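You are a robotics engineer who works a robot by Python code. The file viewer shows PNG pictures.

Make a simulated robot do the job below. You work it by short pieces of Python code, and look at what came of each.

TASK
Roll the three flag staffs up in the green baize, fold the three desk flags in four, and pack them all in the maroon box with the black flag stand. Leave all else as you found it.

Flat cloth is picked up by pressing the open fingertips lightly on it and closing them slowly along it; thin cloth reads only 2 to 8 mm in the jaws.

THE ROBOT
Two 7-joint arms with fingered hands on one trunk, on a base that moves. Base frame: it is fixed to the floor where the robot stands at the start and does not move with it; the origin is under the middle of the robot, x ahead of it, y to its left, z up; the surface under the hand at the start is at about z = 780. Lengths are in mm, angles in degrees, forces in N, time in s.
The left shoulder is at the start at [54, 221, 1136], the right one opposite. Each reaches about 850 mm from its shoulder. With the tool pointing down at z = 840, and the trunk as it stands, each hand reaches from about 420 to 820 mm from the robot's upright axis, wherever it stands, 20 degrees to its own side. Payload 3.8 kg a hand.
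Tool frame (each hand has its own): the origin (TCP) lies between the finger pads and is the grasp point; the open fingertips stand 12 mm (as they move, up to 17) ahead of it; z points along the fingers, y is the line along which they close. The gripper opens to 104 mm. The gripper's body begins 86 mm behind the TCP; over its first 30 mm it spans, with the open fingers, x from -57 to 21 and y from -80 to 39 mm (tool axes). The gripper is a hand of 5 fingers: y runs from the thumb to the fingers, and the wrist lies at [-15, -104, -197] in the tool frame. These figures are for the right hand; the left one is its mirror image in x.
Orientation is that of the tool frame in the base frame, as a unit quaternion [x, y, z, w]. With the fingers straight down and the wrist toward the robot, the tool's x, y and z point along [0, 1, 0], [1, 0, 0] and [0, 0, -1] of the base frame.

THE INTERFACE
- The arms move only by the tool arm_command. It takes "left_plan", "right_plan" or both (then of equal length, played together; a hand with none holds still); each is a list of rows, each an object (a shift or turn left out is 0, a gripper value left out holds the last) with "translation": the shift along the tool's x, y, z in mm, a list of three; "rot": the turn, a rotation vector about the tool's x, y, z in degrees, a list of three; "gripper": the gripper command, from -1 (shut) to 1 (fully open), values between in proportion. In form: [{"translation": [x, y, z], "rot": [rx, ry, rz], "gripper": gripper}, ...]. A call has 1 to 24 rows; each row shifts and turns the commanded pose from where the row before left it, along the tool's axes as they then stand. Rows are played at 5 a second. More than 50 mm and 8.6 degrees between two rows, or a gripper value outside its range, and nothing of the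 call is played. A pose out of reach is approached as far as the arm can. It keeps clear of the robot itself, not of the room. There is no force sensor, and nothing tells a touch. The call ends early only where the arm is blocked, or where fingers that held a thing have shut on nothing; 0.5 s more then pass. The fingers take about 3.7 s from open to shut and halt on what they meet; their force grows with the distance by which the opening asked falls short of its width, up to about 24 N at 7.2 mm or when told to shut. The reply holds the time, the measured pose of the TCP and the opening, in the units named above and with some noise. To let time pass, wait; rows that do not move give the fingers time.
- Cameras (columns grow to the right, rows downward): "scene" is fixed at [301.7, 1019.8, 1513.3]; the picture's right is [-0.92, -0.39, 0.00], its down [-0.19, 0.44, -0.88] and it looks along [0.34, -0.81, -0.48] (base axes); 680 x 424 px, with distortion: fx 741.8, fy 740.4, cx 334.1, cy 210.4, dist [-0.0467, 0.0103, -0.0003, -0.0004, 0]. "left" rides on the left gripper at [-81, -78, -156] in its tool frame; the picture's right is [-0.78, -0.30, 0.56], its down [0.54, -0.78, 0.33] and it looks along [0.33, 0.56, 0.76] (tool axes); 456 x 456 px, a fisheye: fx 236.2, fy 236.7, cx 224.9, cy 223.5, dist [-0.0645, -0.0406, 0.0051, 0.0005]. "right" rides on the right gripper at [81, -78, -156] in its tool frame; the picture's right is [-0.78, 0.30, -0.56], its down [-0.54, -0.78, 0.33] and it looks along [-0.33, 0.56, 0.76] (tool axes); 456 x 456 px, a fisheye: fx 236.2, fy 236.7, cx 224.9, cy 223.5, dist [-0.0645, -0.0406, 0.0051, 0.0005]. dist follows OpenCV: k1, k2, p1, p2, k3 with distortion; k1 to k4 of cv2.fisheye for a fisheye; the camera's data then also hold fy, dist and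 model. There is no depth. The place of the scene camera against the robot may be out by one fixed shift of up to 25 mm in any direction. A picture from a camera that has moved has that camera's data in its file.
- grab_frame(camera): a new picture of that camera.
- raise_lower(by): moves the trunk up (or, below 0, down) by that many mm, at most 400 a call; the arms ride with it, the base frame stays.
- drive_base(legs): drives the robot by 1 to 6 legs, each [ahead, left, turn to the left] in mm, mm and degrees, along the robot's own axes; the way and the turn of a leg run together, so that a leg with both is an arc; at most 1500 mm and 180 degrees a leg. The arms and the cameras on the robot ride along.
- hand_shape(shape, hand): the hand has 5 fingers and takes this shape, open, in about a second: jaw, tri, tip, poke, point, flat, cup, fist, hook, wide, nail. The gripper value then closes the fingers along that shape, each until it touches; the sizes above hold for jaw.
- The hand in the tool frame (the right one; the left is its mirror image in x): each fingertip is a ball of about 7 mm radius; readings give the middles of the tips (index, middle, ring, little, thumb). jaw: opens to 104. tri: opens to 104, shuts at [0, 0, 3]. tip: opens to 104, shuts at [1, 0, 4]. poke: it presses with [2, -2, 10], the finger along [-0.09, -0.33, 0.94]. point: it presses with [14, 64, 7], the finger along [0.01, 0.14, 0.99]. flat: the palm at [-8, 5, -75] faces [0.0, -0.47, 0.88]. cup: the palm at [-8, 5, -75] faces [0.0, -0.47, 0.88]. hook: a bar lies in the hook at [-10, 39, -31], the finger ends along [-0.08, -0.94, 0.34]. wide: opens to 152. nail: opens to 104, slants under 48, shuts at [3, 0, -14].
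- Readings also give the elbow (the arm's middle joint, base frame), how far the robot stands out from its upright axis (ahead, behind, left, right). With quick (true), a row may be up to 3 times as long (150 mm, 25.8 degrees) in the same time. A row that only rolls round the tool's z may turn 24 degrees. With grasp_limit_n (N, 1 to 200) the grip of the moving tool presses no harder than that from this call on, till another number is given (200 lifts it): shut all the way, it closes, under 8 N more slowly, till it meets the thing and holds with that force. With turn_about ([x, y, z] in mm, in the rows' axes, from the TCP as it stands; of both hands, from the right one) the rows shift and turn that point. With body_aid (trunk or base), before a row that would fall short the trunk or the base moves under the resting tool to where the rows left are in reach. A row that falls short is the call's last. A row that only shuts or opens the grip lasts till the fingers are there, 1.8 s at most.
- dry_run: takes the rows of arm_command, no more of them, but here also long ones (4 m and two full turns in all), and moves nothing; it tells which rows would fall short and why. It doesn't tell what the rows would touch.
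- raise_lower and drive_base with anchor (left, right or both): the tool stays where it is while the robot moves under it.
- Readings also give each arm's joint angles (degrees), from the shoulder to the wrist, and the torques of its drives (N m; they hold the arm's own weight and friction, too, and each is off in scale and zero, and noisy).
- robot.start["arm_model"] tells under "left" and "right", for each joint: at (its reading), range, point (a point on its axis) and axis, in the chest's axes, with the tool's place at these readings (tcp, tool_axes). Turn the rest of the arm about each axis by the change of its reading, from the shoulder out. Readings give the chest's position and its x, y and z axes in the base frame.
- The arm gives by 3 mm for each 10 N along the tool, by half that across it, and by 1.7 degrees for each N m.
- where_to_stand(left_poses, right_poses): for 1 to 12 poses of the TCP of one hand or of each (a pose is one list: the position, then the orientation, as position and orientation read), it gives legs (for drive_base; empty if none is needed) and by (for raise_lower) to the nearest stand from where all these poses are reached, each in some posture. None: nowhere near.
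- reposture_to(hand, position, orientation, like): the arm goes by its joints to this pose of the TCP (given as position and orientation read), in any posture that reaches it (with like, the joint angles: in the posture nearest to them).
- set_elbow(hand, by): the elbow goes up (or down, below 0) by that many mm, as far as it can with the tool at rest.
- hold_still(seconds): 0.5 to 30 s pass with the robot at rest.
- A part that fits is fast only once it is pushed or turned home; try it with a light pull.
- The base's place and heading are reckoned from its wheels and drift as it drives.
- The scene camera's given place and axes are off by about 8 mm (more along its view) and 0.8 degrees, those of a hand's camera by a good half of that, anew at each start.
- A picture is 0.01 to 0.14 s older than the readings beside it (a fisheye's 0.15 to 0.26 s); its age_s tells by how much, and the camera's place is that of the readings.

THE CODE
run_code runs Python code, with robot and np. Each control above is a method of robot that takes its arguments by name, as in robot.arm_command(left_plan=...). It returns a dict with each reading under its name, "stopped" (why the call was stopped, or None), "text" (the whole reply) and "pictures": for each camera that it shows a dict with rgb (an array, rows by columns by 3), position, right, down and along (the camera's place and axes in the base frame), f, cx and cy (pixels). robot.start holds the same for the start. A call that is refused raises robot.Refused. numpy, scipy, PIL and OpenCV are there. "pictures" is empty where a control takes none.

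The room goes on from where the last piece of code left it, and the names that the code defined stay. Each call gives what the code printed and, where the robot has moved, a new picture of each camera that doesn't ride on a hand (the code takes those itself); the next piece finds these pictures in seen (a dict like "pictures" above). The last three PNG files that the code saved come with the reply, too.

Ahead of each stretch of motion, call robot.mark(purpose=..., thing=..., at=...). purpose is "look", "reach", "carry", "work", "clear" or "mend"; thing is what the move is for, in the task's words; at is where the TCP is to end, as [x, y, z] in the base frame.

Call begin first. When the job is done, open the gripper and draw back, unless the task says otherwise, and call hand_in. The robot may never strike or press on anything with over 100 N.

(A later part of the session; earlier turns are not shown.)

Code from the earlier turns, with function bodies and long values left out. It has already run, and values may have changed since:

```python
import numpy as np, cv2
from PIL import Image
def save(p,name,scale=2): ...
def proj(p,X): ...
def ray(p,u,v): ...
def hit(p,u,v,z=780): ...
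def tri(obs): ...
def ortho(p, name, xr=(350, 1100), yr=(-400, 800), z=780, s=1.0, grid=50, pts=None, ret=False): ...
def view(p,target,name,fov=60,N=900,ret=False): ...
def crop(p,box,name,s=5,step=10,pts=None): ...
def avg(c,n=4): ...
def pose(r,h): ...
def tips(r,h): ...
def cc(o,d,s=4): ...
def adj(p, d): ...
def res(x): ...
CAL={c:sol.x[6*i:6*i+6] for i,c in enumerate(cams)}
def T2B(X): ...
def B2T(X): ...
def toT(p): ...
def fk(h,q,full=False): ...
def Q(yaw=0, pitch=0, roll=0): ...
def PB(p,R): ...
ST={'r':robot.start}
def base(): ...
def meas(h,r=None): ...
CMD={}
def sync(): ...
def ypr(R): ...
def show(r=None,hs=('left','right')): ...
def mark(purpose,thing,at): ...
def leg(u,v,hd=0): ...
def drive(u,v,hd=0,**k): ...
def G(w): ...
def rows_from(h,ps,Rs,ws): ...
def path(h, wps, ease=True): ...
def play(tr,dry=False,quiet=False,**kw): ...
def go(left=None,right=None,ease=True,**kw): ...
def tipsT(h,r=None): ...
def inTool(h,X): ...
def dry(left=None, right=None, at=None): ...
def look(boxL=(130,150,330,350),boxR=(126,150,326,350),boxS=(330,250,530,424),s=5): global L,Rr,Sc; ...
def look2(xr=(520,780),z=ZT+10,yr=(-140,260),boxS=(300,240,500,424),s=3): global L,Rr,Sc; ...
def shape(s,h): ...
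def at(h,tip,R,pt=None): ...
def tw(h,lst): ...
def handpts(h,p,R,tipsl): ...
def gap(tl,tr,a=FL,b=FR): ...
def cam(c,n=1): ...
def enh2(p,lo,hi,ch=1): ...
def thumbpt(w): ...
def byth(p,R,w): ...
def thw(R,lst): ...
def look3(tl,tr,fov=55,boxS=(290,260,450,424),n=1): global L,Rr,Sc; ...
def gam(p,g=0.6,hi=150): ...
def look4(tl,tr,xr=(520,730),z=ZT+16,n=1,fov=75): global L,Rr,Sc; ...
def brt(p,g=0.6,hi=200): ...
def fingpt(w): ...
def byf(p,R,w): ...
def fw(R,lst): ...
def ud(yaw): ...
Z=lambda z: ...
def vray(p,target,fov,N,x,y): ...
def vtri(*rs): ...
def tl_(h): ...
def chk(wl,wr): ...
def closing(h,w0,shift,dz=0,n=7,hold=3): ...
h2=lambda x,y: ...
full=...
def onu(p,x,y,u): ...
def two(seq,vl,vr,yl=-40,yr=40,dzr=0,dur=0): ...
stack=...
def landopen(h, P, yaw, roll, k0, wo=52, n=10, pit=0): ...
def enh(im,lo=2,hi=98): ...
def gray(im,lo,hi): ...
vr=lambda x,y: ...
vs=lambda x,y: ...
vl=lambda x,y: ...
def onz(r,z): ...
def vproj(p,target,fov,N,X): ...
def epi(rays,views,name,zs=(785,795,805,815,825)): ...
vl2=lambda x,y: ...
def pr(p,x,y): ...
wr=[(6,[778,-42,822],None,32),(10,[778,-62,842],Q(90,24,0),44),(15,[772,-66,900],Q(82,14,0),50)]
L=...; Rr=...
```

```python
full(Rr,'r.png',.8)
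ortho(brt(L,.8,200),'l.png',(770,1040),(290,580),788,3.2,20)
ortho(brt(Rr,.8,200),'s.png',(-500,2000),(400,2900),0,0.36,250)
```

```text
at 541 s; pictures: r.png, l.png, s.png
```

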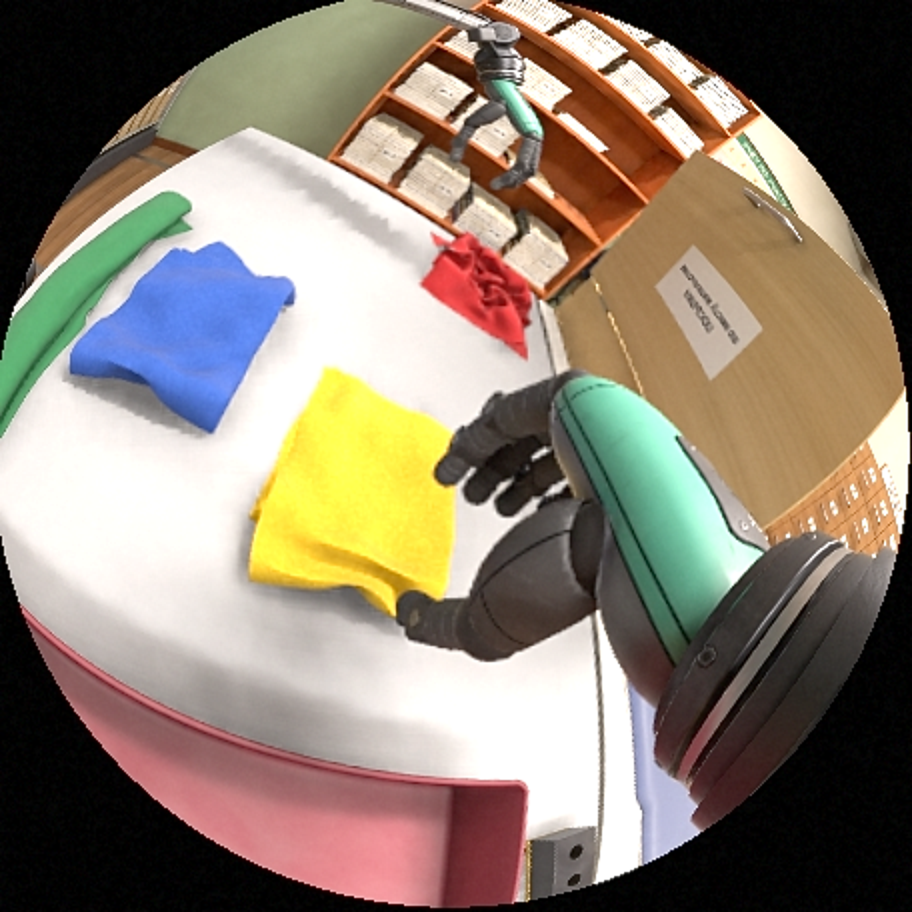

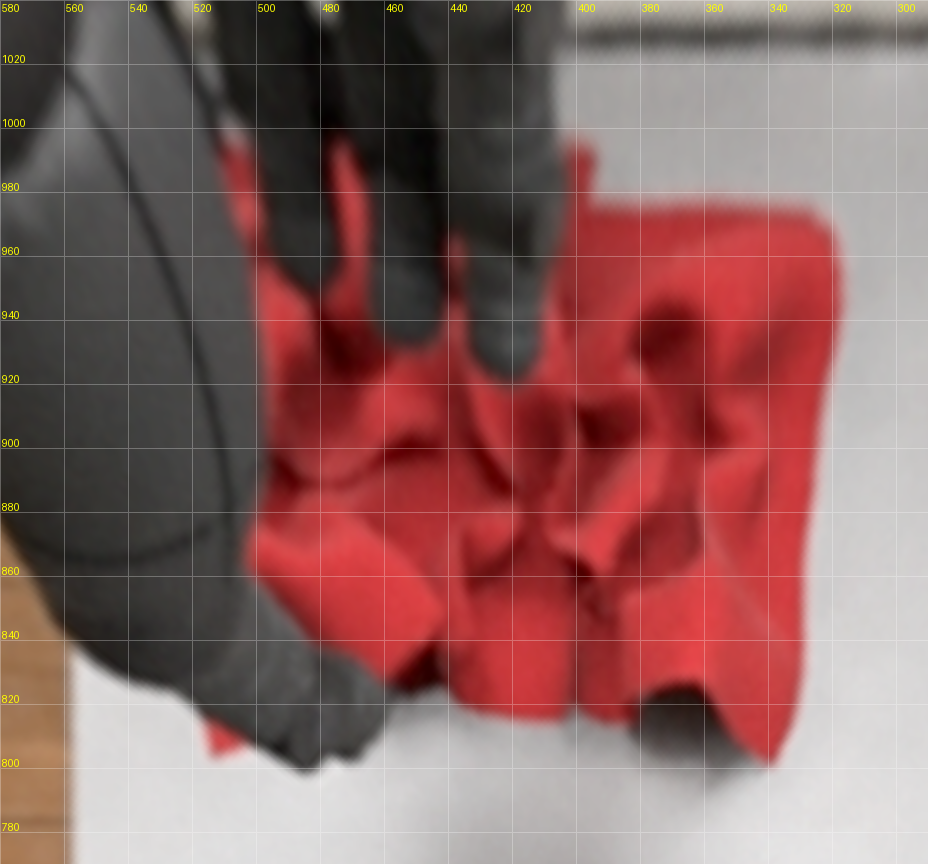

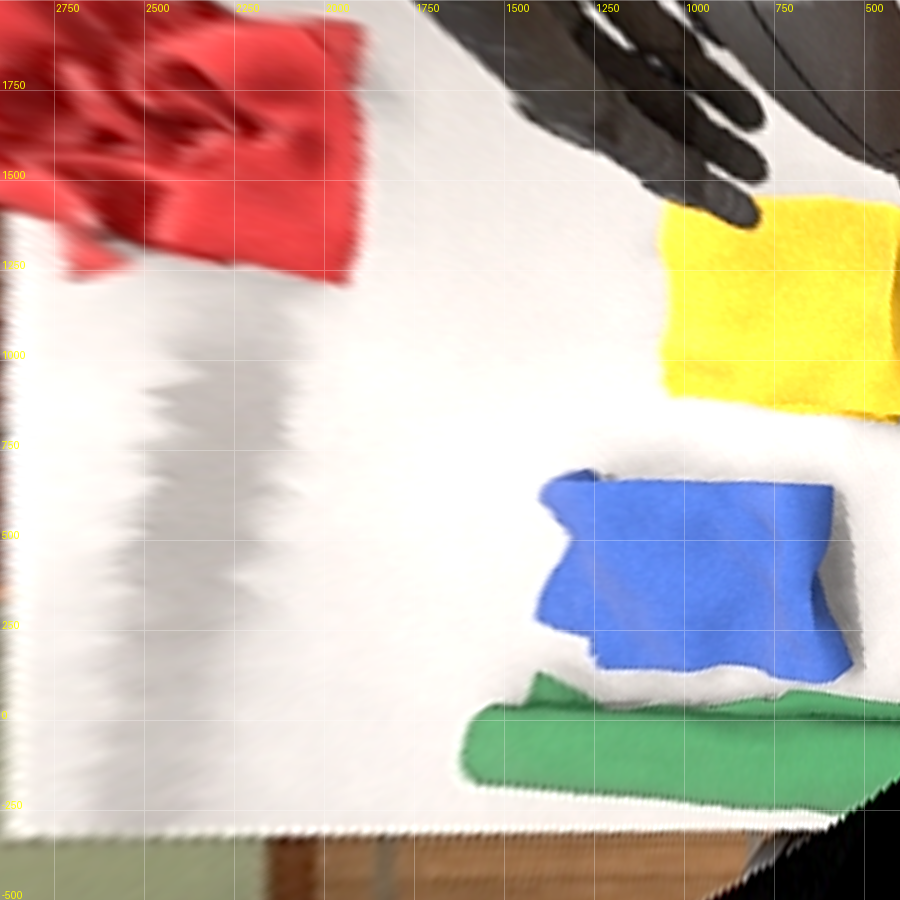

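```python
S=robot.start
print([k for k in S if k not in('pictures','arm_model','text')])
print(S.get('stands out'),ST['r']['stands out'])
for c in S['pictures']:
    p=S['pictures'][c];print(c,B2T(np.array(p['position'])).round(0))
P0={c:toT(adj(S['pictures'][c],CAL[c])) for c in S['pictures']}
full(P0['left'],'l.png',.7);full(P0['right'],'r.png',.7)
Image.fromarray(brt(P0['scene'],.6)['rgb']).resize((1360,848),Image.BICUBIC).save('s.png')
```

```text
['stopped', 'time_s', 'left_position', 'left_orientation', 'left_width', 'left_shape', 'left_fingertips', 'left_joint angles', 'left_joint torques', 'left_elbow', 'right_position', 'right_orientation', 'right_width', 'right_shape', 'right_fingertips', 'right_joint angles', 'right_joint torques', 'right_elbow', 'trunk travel left (down, up)', 'robot x, y, heading', 'stands out', 'chest position', 'chest axes']
[590.0, 320.0, 510.0, 520.0] [630.0, 390.0, 560.0, 460.0]
scene [ 619.  865. 1513.]
right [ 371. -256. 1161.]
left [ 470.   68. 1117.]
at 541 s; pictures: l.png, r.png, s.png
```

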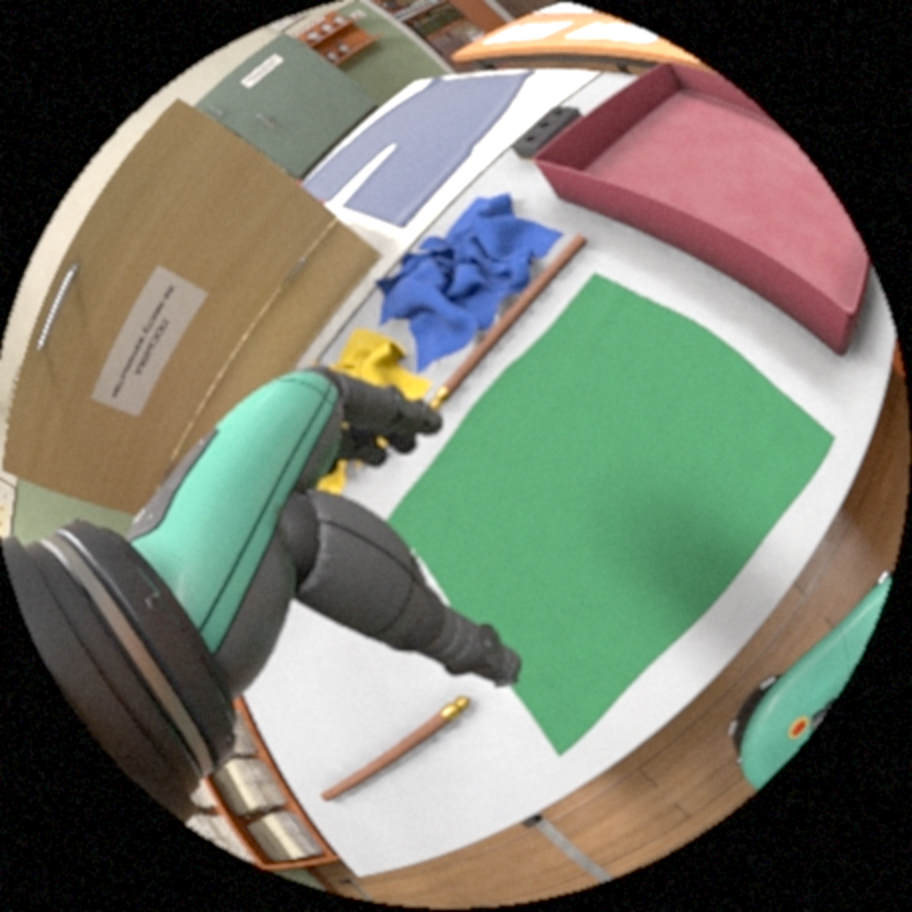

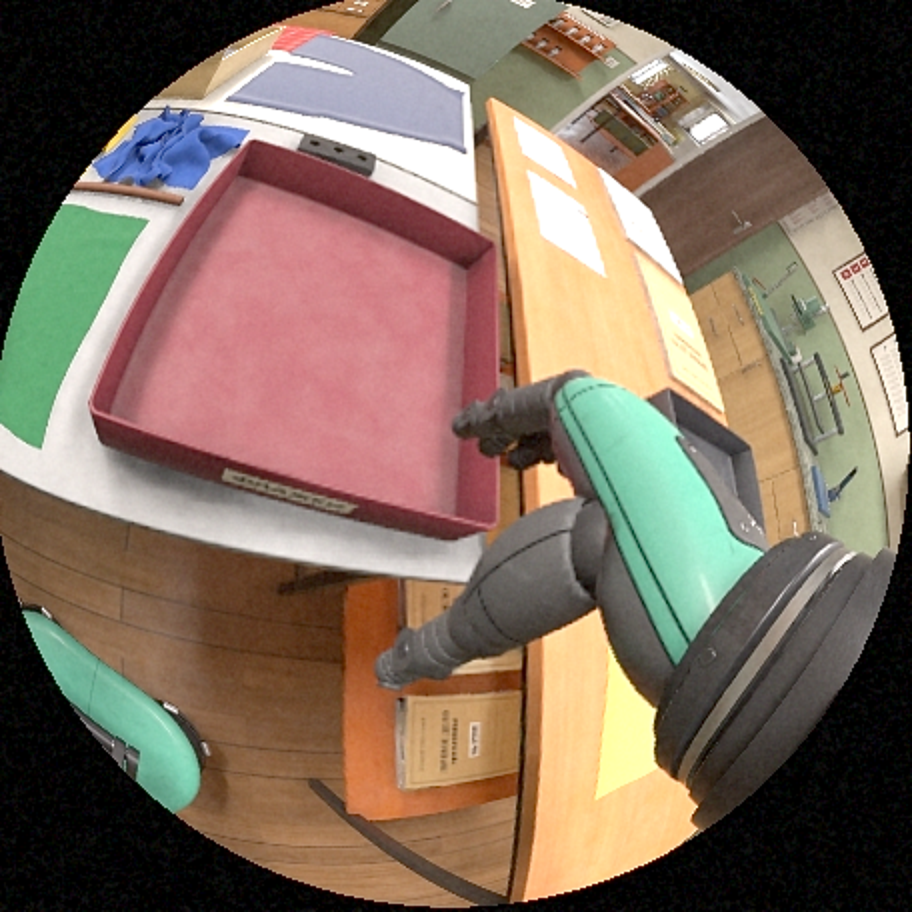

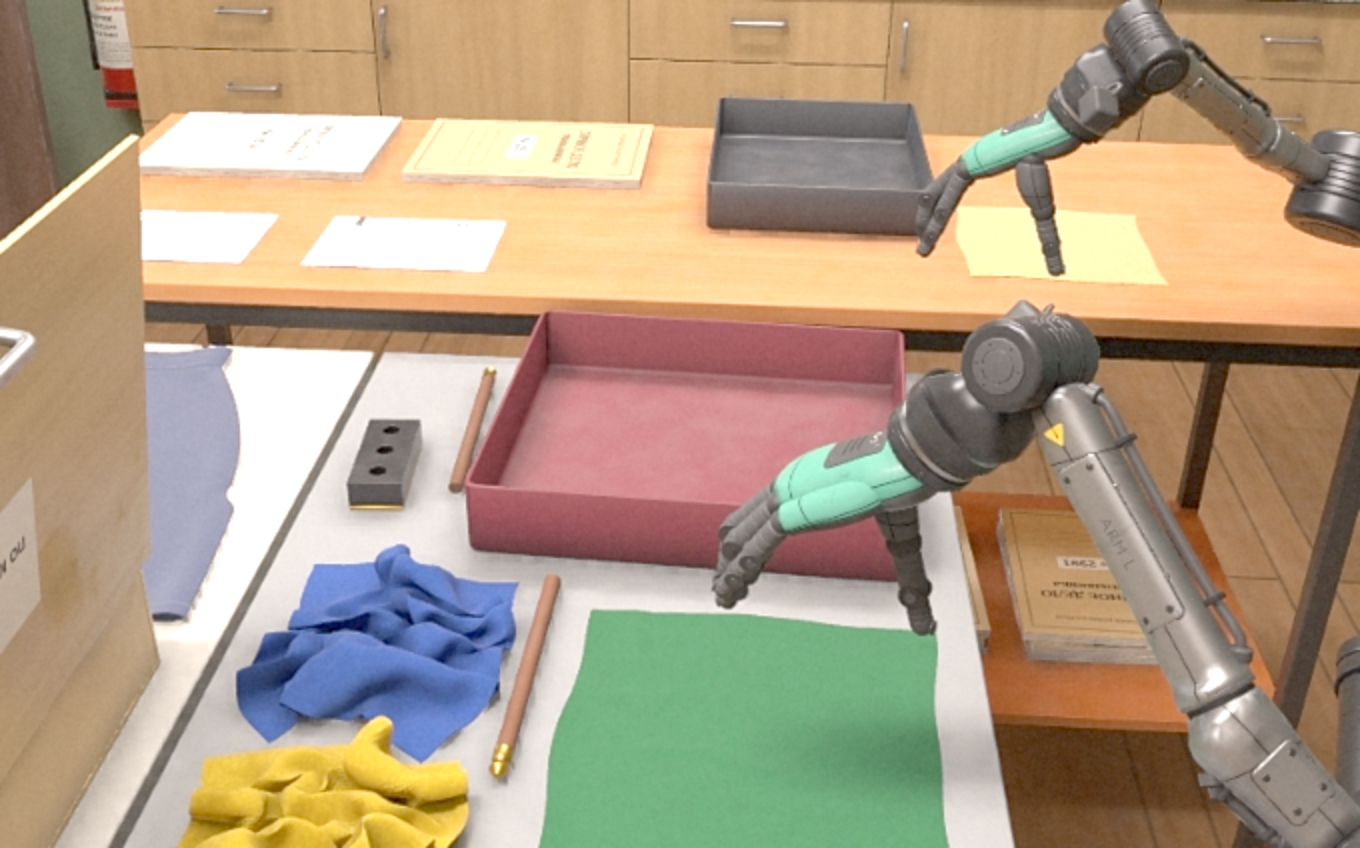

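```python
for z in (0,):
    ortho(brt(P0['left'],.6),'a.png',(-50,750),(-750,750),z,0.8,100);ortho(brt(P0['right'],.6),'b.png',(-50,750),(-750,750),z,0.8,100)
stack(['a.png','b.png'],'s.png')
for z in (0,150,250):
    print(z,'base L',[hit(P0['left'],*h2(*q),z).round(0).tolist() for q in [(735,730),(755,785),(770,680),(885,578)]],'base R',[hit(P0['right'],*h2(*q),z).round(0).tolist() for q in [(208,750),(180,810),(165,700),(30,607)]])
print('leg R',hit(P0['right'],*h2(283,588),0).round(0),'floor mark L',hit(P0['left'],*h2(533,820),0).round(0))
```

```text
0 base L [[191.0, 226.0, 0.0], [-42.0, 282.0, 0.0], [225.0, 88.0, 0.0], [75.0, -304.0, 0.0]] base R [[15.0, -322.0, 0.0], [-239.0, -195.0, -0.0], [137.0, -215.0, 0.0], [242.0, 231.0, 0.0]]
150 base L [[228.0, 205.0, 150.0], [26.0, 254.0, 150.0], [257.0, 85.0, 150.0], [127.0, -254.0, 150.0]] base R [[62.0, -314.0, 150.0], [-160.0, -203.0, 150.0], [167.0, -221.0, 150.0], [259.0, 168.0, 150.0]]
250 base L [[253.0, 191.0, 250.0], [72.0, 235.0, 250.0], [279.0, 84.0, 250.0], [163.0, -221.0, 250.0]] base R [[92.0, -309.0, 250.0], [-107.0, -209.0, 250.0], [188.0, -224.0, 250.0], [270.0, 125.0, 250.0]]
leg R [ 491. -522.    0.] floor mark L [337. 786.   0.]
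at 541 s; pictures: s.png
```

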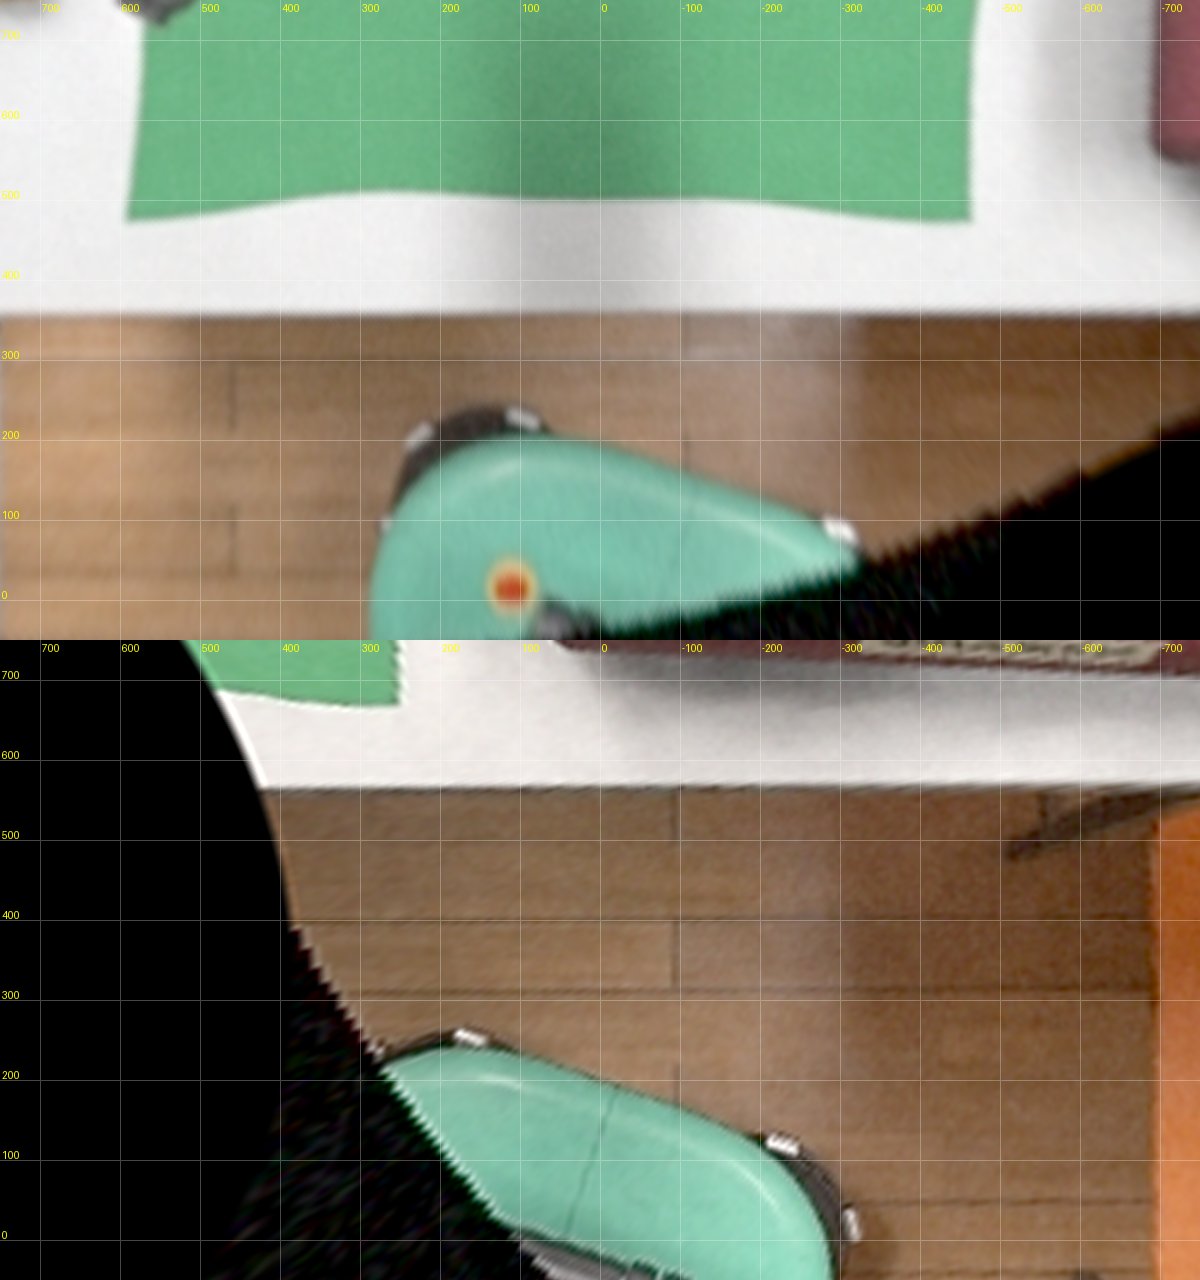

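```python
mark('reach','red desk flag',[772,192,900])
r=drive(212,240,0,anchor='left')
wl=[(12,[790,500,880],Q(-25,10,-2),50)]
wr=[(12,[775,335,880],Q(22,14,2),48)]
if chk(wl,wr):
    mark('reach','red desk flag',[820,362,810])
    r=go(left=wl,right=wr)
    Rr=cam('right',6);L=cam('left',6)
    full(Rr,'r.png',.8);full(L,'l.png',.8)
    ortho(brt(L,.8,200),'a.png',(770,960),(300,560),786,3.6,20);ortho(brt(Rr,.8,200),'b.png',(770,960),(300,560),786,3.6,20);stack(['a.png','b.png'],'s.png')
```

```text
t 546.6 stopped None base [2.097e+02 2.449e+02 1.000e-01] chest [ 224.  245. 1144.] bow 8.2
left [774.2 425.9 930.1] [-19.8   6.3  -2. ] err [0. 0. 0.] w 49.7 q [71, 60, -61, 111, 59, -59, 31] elb [ 419.  706. 1072.]
   tips [[-6.1, 31.5, 2.9], [11.3, 32.6, 4.2], [28.2, 32.9, -0.6], [42.7, 34.1, -11.6], [-0.2, -33.1, 2.9]] tq [12.81, 3.06, 8.58, 1.41, -0.31, 0.61, -0.26]
right [769.3 198.7 899.8] [81.9 14.4 -0. ] err [0. 0. 0.] w 48.6 q [80, 41, -76, 83, 115, -54, -54] elb [ 495. -144. 1070.]
   tips [[5.4, 31.6, 3.9], [-11.1, 32.0, 3.7], [-27.2, 32.0, 0.2], [-43.6, 34.0, -12.2], [-0.2, -32.7, 3.1]] tq [15.25, 1.38, 8.48, 1.0, 0.78, 0.61, -0.1]
min gap 70.0 reach True
t 549.6 stopped None base [2.097e+02 2.449e+02 1.000e-01] chest [ 224.  245. 1144.] bow 8.2
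left [790.3 500.7 879.8] [-25.1   9.9  -2.2] err [ 0.3  0.7 -0.2] w 49.7 q [63, 67, -61, 102, 72, -42, 9] elb [ 382.  726. 1071.]
   tips [[-6.1, 31.5, 2.9], [11.3, 32.6, 4.2], [28.2, 32.9, -0.6], [42.7, 34.1, -11.6], [-0.2, -33.1, 2.9]] tq [11.43, 4.91, 8.63, 2.04, -0.18, 0.79, -0.15]
right [775.  335.3 880. ] [22.  14.2  1.9] err [-0.   0.3  0. ] w 48.8 q [82, 21, -86, 97, 30, -61, 67] elb [ 537.  -52. 1058.]
   tips [[5.4, 31.6, 3.9], [-11.1, 32.0, 3.7], [-26.2, 30.9, 0.3], [-43.6, 34.0, -12.2], [-0.2, -32.7, 3.1]] tq [14.79, -0.06, 8.43, 1.33, -0.7, 0.54, -0.14]
at 550 s; pictures: scene, r.png, l.png, s.png
```

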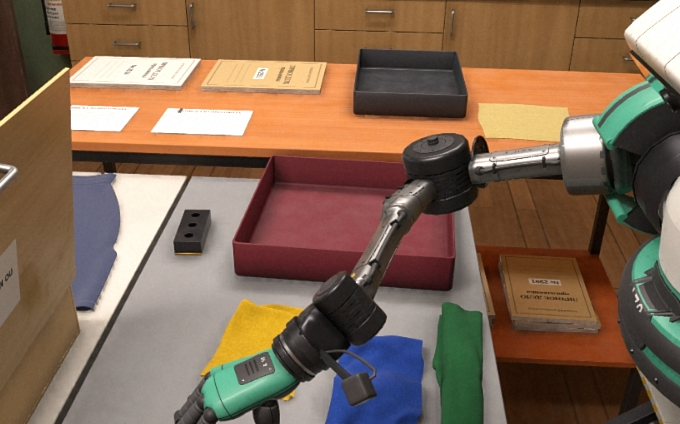

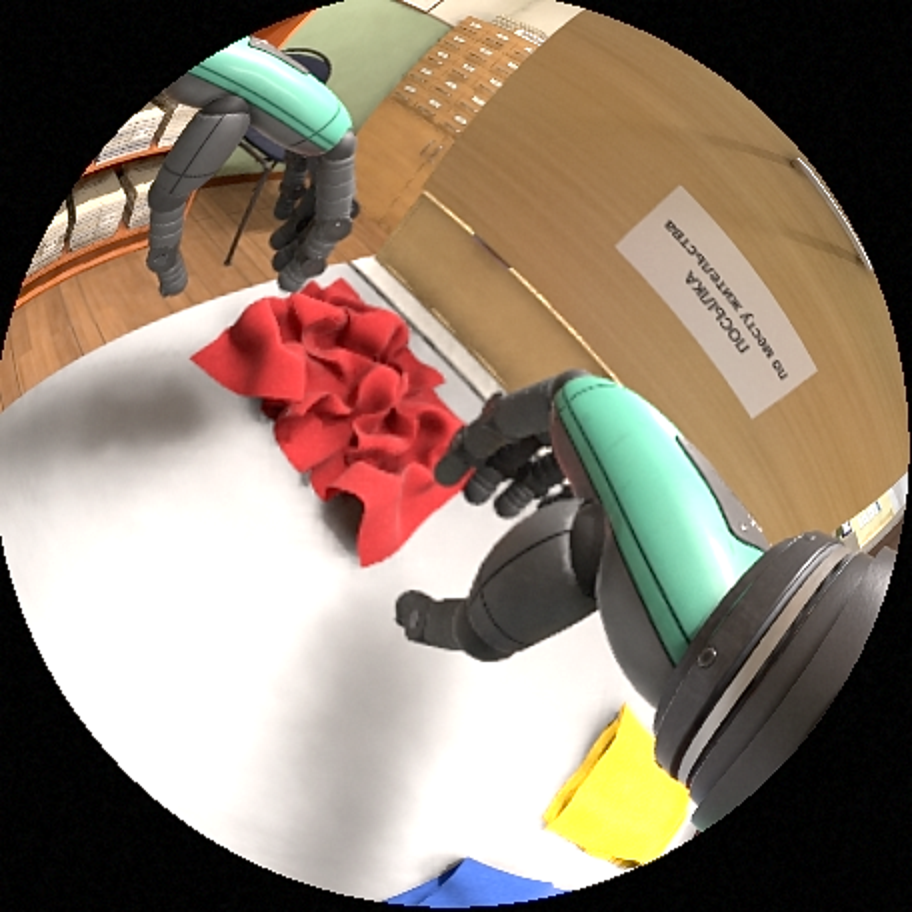

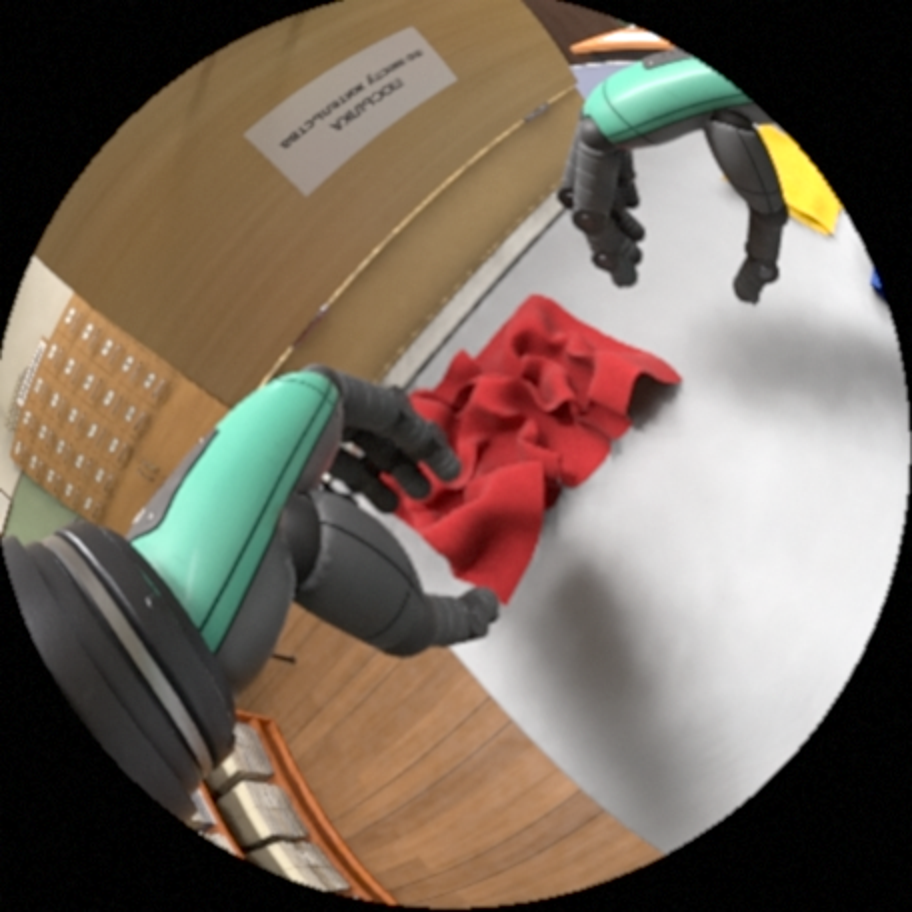

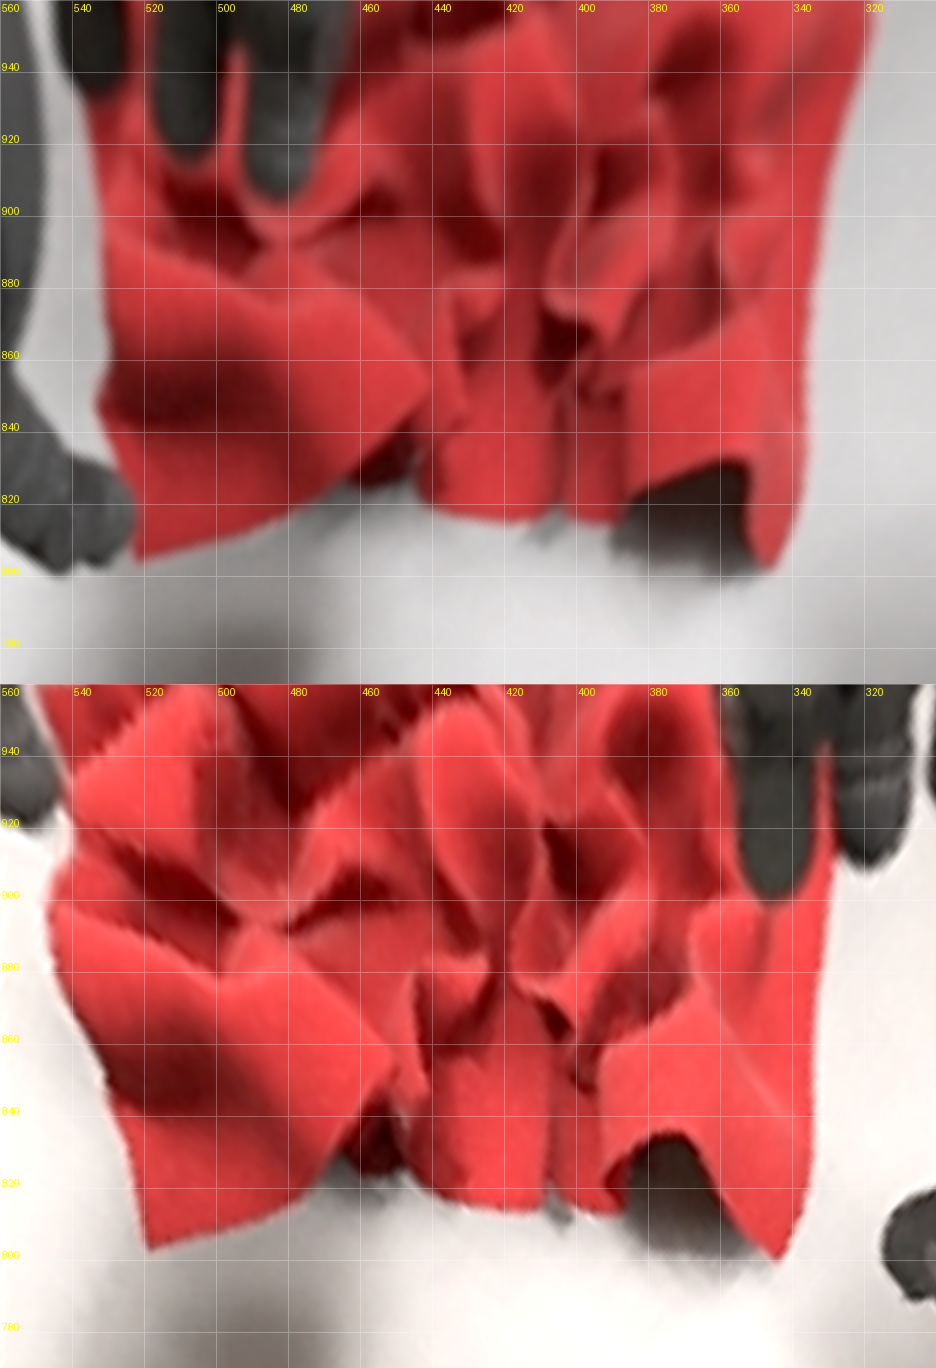

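```python
print('R corner',tri([(Rr,*h2(364,566)),(L,*h2(682,379))]))
print('L corner',tri([(Rr,*h2(190,357)),(L,*h2(504,605))]))
T=[815,368,795]
rr=[pr(Rr,342,491),pr(Rr,360,503),pr(Rr,327,499),pr(Rr,362,460)]
epi(rr,[(brt(Rr,.8,200),T,26,700),(brt(L,.8,200),T,24,700)],'s.png')
for r_ in rr: print([onz(r_,z).tolist() for z in (795,805,815)])
```

```text
R corner (array([804.38650599, 342.3561883 , 781.42027223]), [np.float64(0.1), np.float64(0.1)])
L corner (array([809.09145809, 524.34972629, 778.47984228]), [np.float64(0.1), np.float64(0.1)])
[[822.0, 384.0, 795.0], [814.0, 383.0, 805.0], [806.0, 382.0, 815.0]]
[[826.0, 371.0, 795.0], [817.0, 371.0, 805.0], [809.0, 370.0, 815.0]]
[[809.0, 386.0, 795.0], [802.0, 385.0, 805.0], [794.0, 384.0, 815.0]]
[[851.0, 391.0, 795.0], [842.0, 390.0, 805.0], [833.0, 388.0, 815.0]]
at 550 s; pictures: s.png
```

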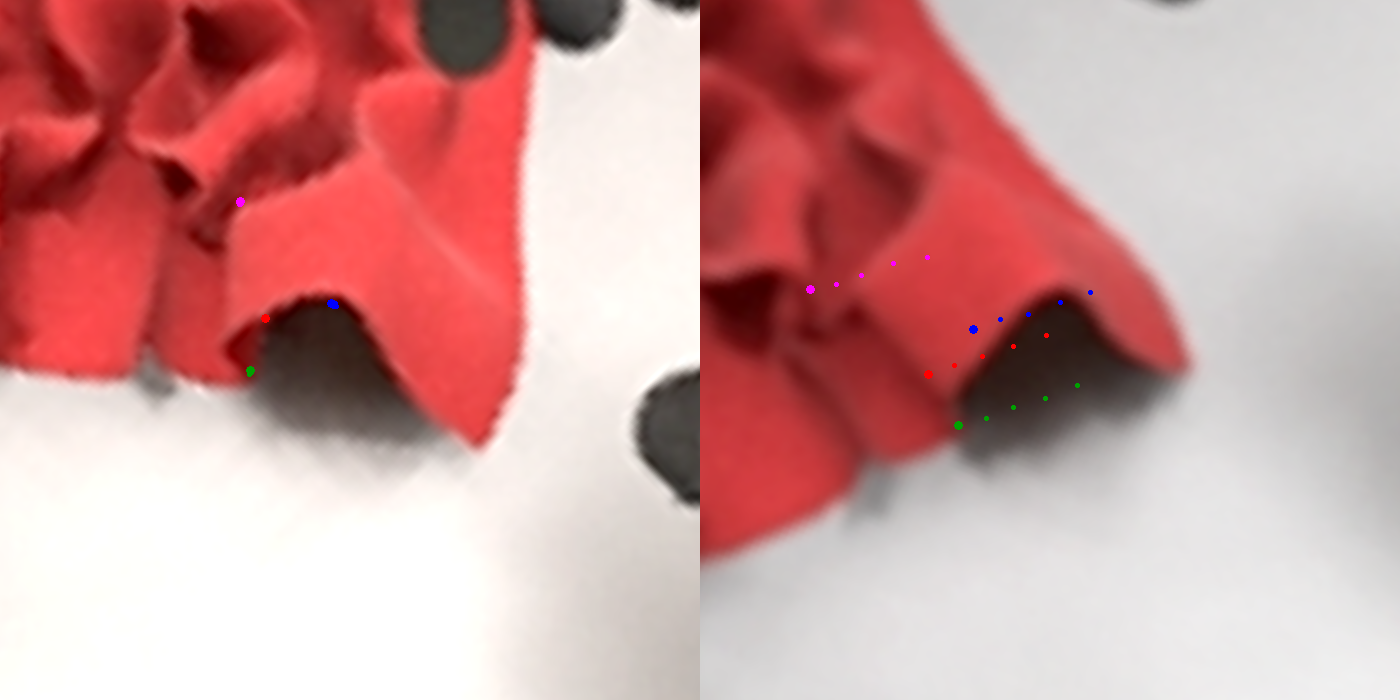

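```python
RRe=Q(4,30,2);we=44
RL=Q(-14,22,-1);wL=48
thL=np.array([824,506,789.])
a1=np.array([792,364,799.])
wl=[(6,byth(thL+Z(22),RL,wL),RL,wL),(10,byth(thL,RL,wL),RL,wL)]
wr=[(6,byth(a1+[-10,-3,14],RRe,we),RRe,we),(10,byth(a1,RRe,we),RRe,we)]
if chk(wl,wr):
    r=go(left=wl,right=wr)
    Rr=cam('right',3);L=cam('left',3)
    a=view(brt(Rr,.8,200),[812,368,800],'',45,700,True);b=view(brt(L,.8,200),[825,500,790],'',45,700,True);c=view(brt(L,.8,200),[812,368,800],'',35,700,True)
    Image.fromarray(np.hstack([b,c,a])).save('l.png')
```

```text
min gap -8.0 reach True
at 550 s; pictures: scene
```

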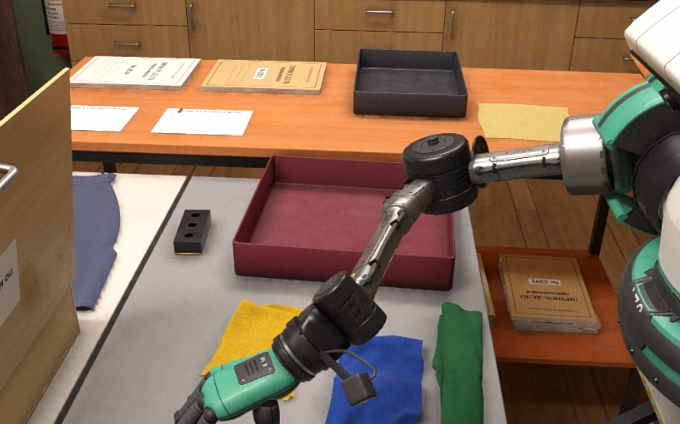

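```python
RRe=Q(14,30,2);RL=Q(-40,22,-1)
a1=np.array([792,358,799.])
wl=[(6,byth(thL+Z(22),RL,wL),RL,wL),(10,byth(thL,RL,wL),RL,wL)]
wr=[(6,byth(a1+[-10,-4,14],RRe,we),RRe,we),(10,byth(a1,RRe,we),RRe,we)]
chk(wl,wr+[(14,byth([828,366,799],RRe,we),RRe,we)])
if chk(wl,wr):
    r=go(left=wl,right=wr)
    Rr=cam('right',3);L=cam('left',3)
    a=view(brt(Rr,.8,200),[812,368,800],'',45,600,True);b=view(brt(L,.8,200),[825,500,790],'',45,600,True);c=view(brt(L,.8,200),[812,368,800],'',35,600,True)
    Image.fromarray(np.hstack([b,c,a])).save('l.png')
```

```text
min gap 58.0 reach True
min gap 72.0 reach True
t 552.0 stopped None base [2.097e+02 2.449e+02 1.000e-01] chest [ 224.  245. 1144.] bow 8.1
left [845.6 488.7 804.7] [-39.7  22.   -1.1] err [-0.1  0.9  1.6] w 48.1 q [52, 52, -54, 77, 106, -31, -48] elb [ 411.  683. 1009.]
   tips [[-6.1, 31.0, 3.9], [11.2, 31.3, 4.4], [28.0, 32.0, -0.2], [41.4, 32.9, -11.9], [-0.1, -32.0, 2.5]] tq [11.57, 6.44, 6.44, 2.99, 0.09, 0.37, -0.21]
right [815.  364.  816.1] [14.3 29.9  1.9] err [-0.6  0.2  0.2] w 43.8 q [71, 12, -91, 83, -5, -57, 88] elb [ 522.   -4. 1002.]
   tips [[6.6, 28.8, 4.3], [-11.0, 28.9, 3.9], [-27.4, 30.2, 0.3], [-42.1, 31.6, -11.2], [-0.2, -30.5, 3.3]] tq [14.43, -1.3, 7.38, 2.51, -0.91, 0.07, -0.1]
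at 552 s; pictures: scene, l.png
```

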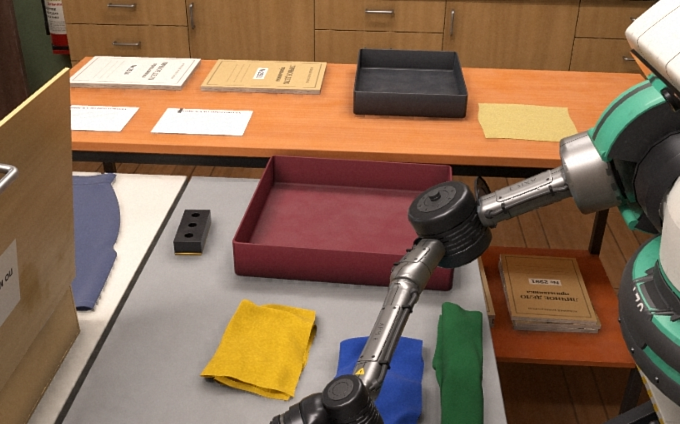

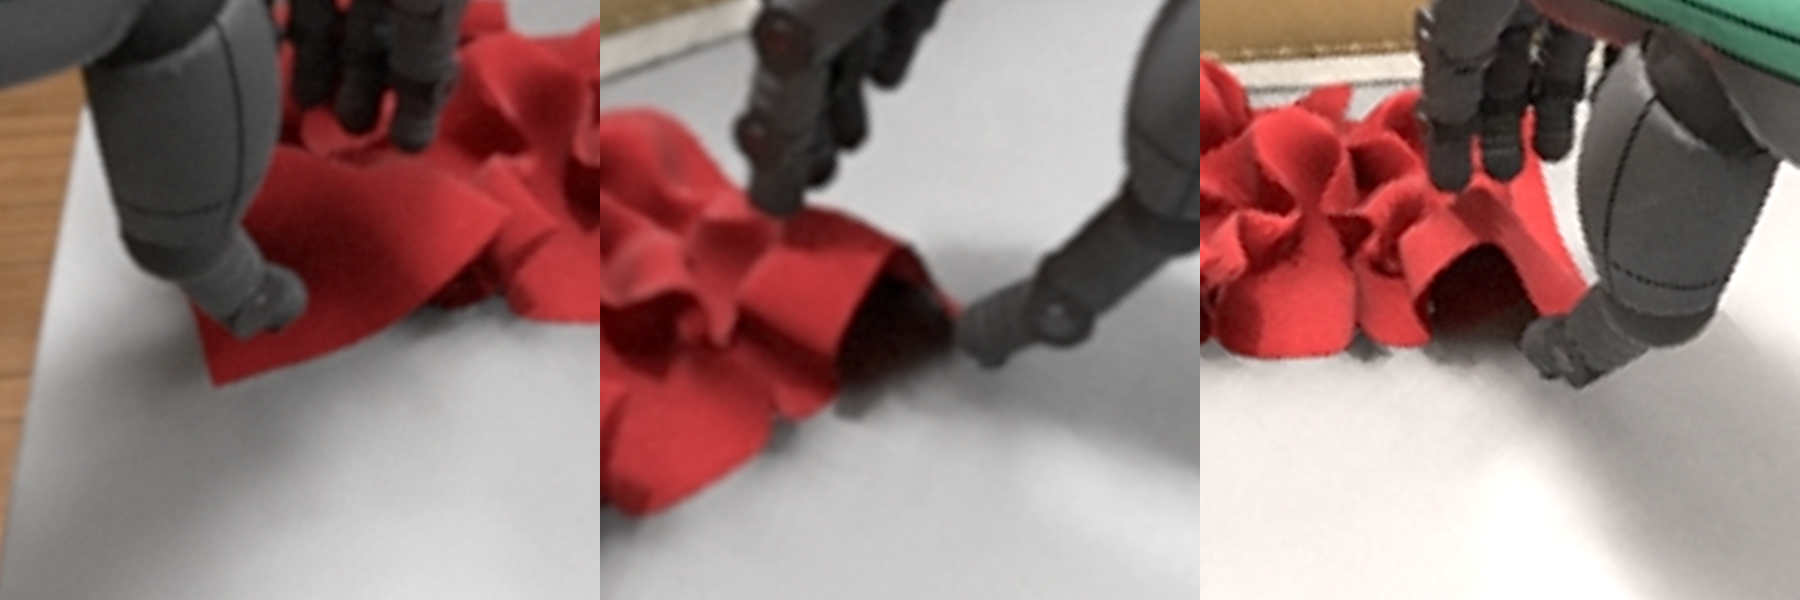

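```python
a2=np.array([828,369,799.]);a3=np.array([829,367,808.])
wr=[(2,byth([804,366,799],RRe,we),RRe,we),(6,byth(a2,RRe,we),RRe,we),(10,byth(a2+[1,-1,6],RRe,26),RRe,26),(15,byth(a3,RRe,3),RRe,0),(18,None,None,0)]
wl=[(2,byth(thL+Z(-1.2),RL,wL),RL,wL),(18,None,None,wL)]
if chk(wl,wr):
    r=go(left=wl,right=wr,grasp_limit_n=16)
    t2=np.array([782,514,787.8])
    wl=[(10,byth(t2,RL,wL),RL,wL)];wr=[(3,CMD['right'][0]+[-6,-6,10],None,0),(10,[795,318,838],Q(20,28,2),0)]
    if chk(wl,wr):
        mark('work','red desk flag',[795,318,838])
        r=go(left=wl,right=wr)
        Rr=cam('right',4);L=cam('left',4)
        full(Rr,'r.png',.8);full(L,'l.png',.8)
        ortho(brt(L,.8,200),'s.png',(740,930),(300,560),786,3.6,20)
```

```text
min gap 56.0 reach True
t 556.2 stopped None base [2.097e+02 2.449e+02 1.000e-01] chest [ 224.  245. 1145.] bow 8.1
left [846.6 487.9 805.6] [-39.8  22.1  -1. ] err [0.9 0.1 3.7] w 48.8 q [53, 52, -54, 77, 106, -31, -48] elb [ 411.  683. 1009.]
   tips [[-6.1, 31.0, 3.9], [11.2, 31.3, 4.4], [28.0, 32.0, -0.2], [41.4, 32.9, -11.9], [0.0, -31.5, 2.9]] tq [9.85, 6.41, 5.27, 2.11, -0.02, -0.08, -0.27]
right [835.6 368.2 815.1] [14.3 30.   1.8] err [ 0.2 -0.3  0.4] w 0.0 q [72, 9, -90, 77, -4, -53, 88] elb [ 525.    9. 1005.]
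   tips [[11.1, 3.0, 4.2], [-11.3, 3.4, 3.9], [-27.2, 0.3, 1.0], [-42.1, 1.7, -11.9], [-0.1, -2.8, 2.7]] tq [15.2, -2.12, 7.18, 2.11, -0.83, 0.16, -0.07]
min gap 66.0 reach True
t 558.8 stopped None base [2.097e+02 2.449e+02 1.000e-01] chest [ 223.  245. 1145.] bow 8.1
left [804.1 496.1 805.7] [-40.   22.   -0.8] err [0.4 0.2 3.8] w 49.5 q [48, 61, -55, 88, 108, -26, -46] elb [ 377.  711. 1025.]
   tips [[-6.1, 31.0, 3.9], [11.2, 31.3, 4.4], [28.0, 32.0, -0.2], [41.4, 32.9, -11.9], [0.4, -33.2, 3.0]] tq [8.0, 7.74, 5.3, 1.82, -0.04, -0.23, -0.22]
right [794.4 318.5 838.9] [19.8 28.   2.1] err [-0.6  0.5  0.9] w 0.0 q [74, 24, -91, 97, 1, -53, 83] elb [ 517.  -69. 1021.]
   tips [[12.4, 1.2, 3.5], [-11.8, 5.1, 5.2], [-27.2, 0.3, 1.0], [-42.1, 1.7, -11.9], [-0.9, -1.8, 3.7]] tq [14.07, -0.86, 8.09, 1.75, -0.74, 0.23, -0.14]
at 559 s; pictures: scene, r.png, l.png, s.png
```

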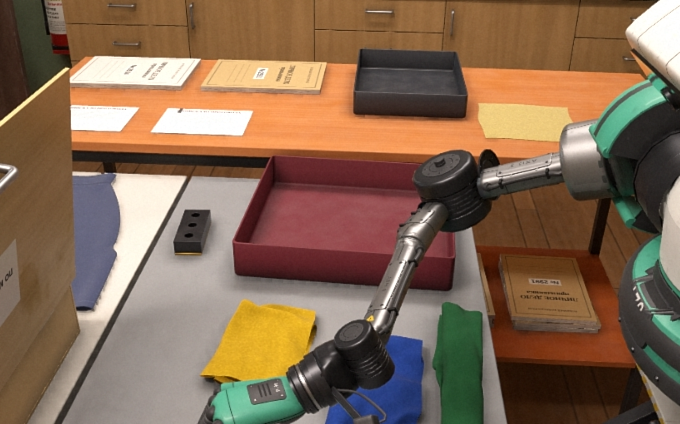

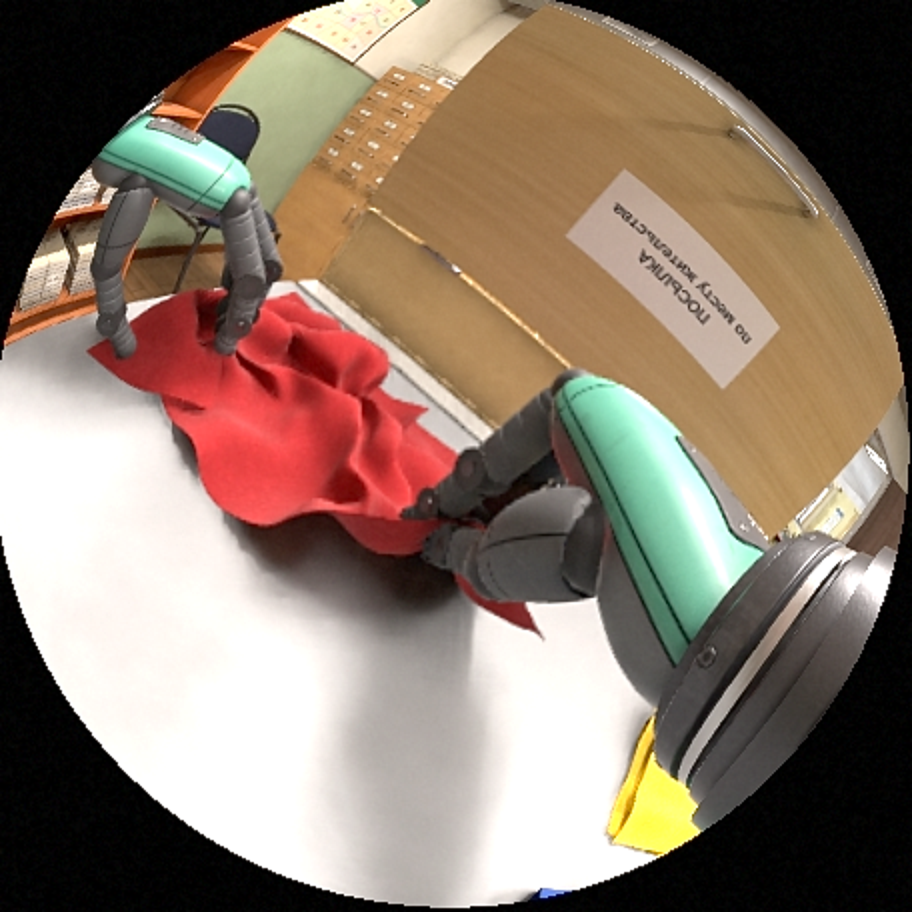

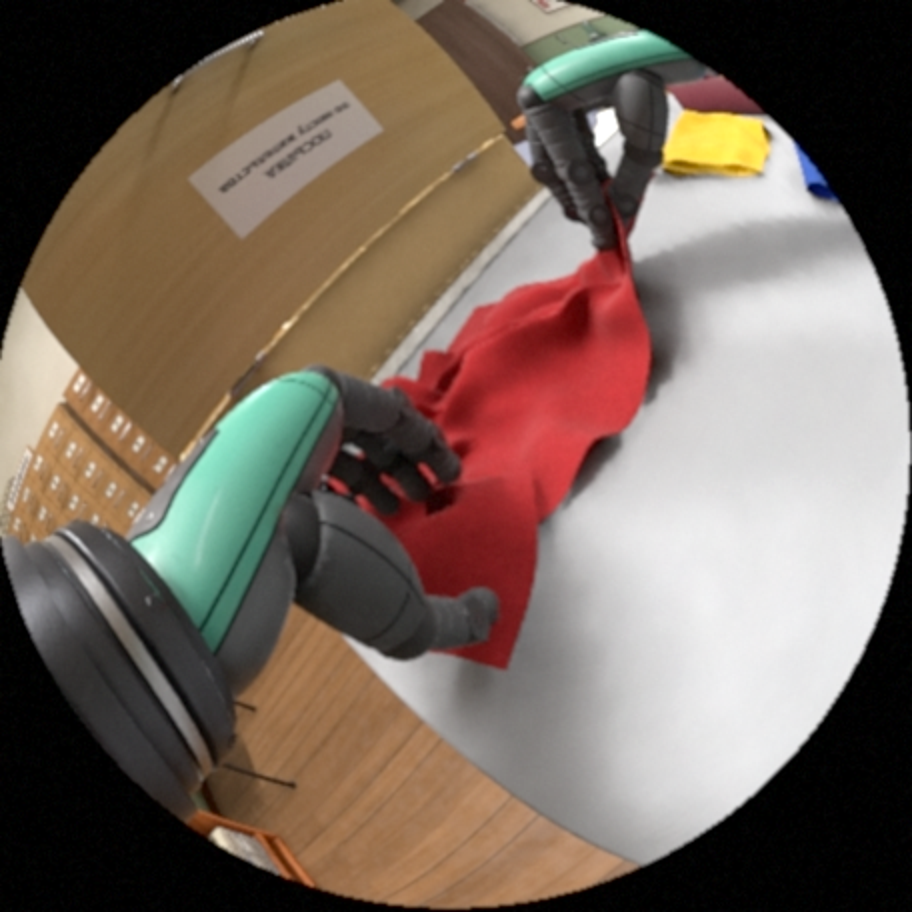

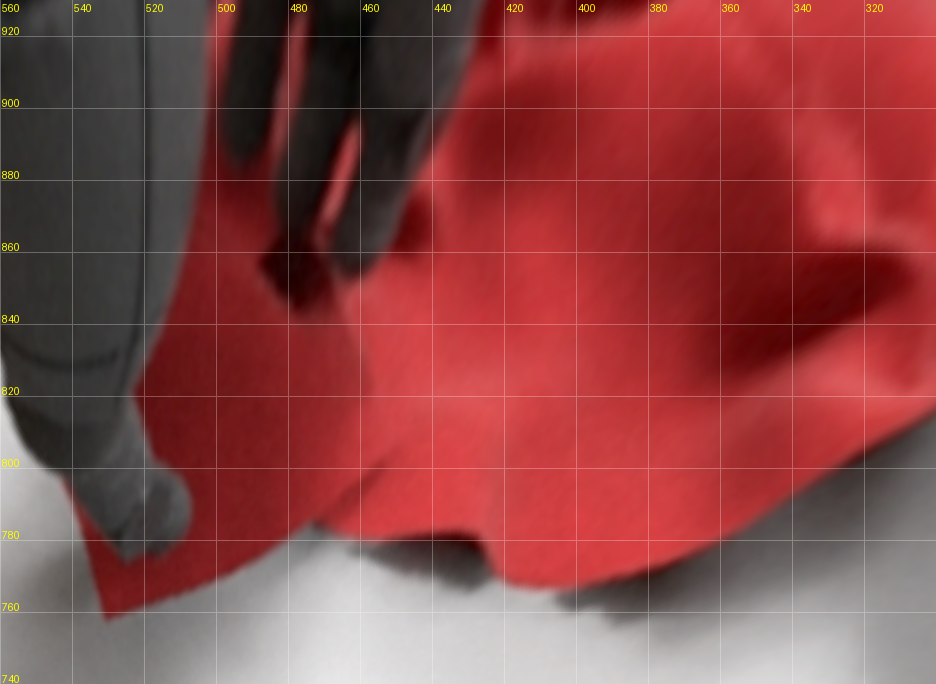

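```python
wr=[(8,[792,244,832],Q(20,28,2),0)]
mark('work','red desk flag',[792,244,832])
r=go(right=wr)
Rr=cam('right',4);L=cam('left',4)
full(Rr,'r.png',.8);full(L,'l.png',.8)
ortho(brt(L,.8,200),'s.png',(740,930),(300,560),786,3.6,20)
```

```text
t 561.4 stopped None base [2.097e+02 2.449e+02 1.000e-01] chest [ 224.  245. 1144.] bow 8.1
right [791.3 244.8 831.8] [19.7 27.9  2.3] err [-0.7  0.8 -0.2] w 0.0 q [73, 38, -91, 104, 0, -48, 84] elb [ 489. -130. 1029.]
   tips [[12.4, 1.2, 3.5], [-11.8, 5.1, 5.2], [-27.2, 0.3, 1.0], [-42.1, 1.7, -11.9], [-0.9, -1.8, 3.7]] tq [13.2, 0.41, 8.13, 1.71, -0.86, 0.1, -0.05]
at 562 s; pictures: scene, r.png, l.png, s.png
```

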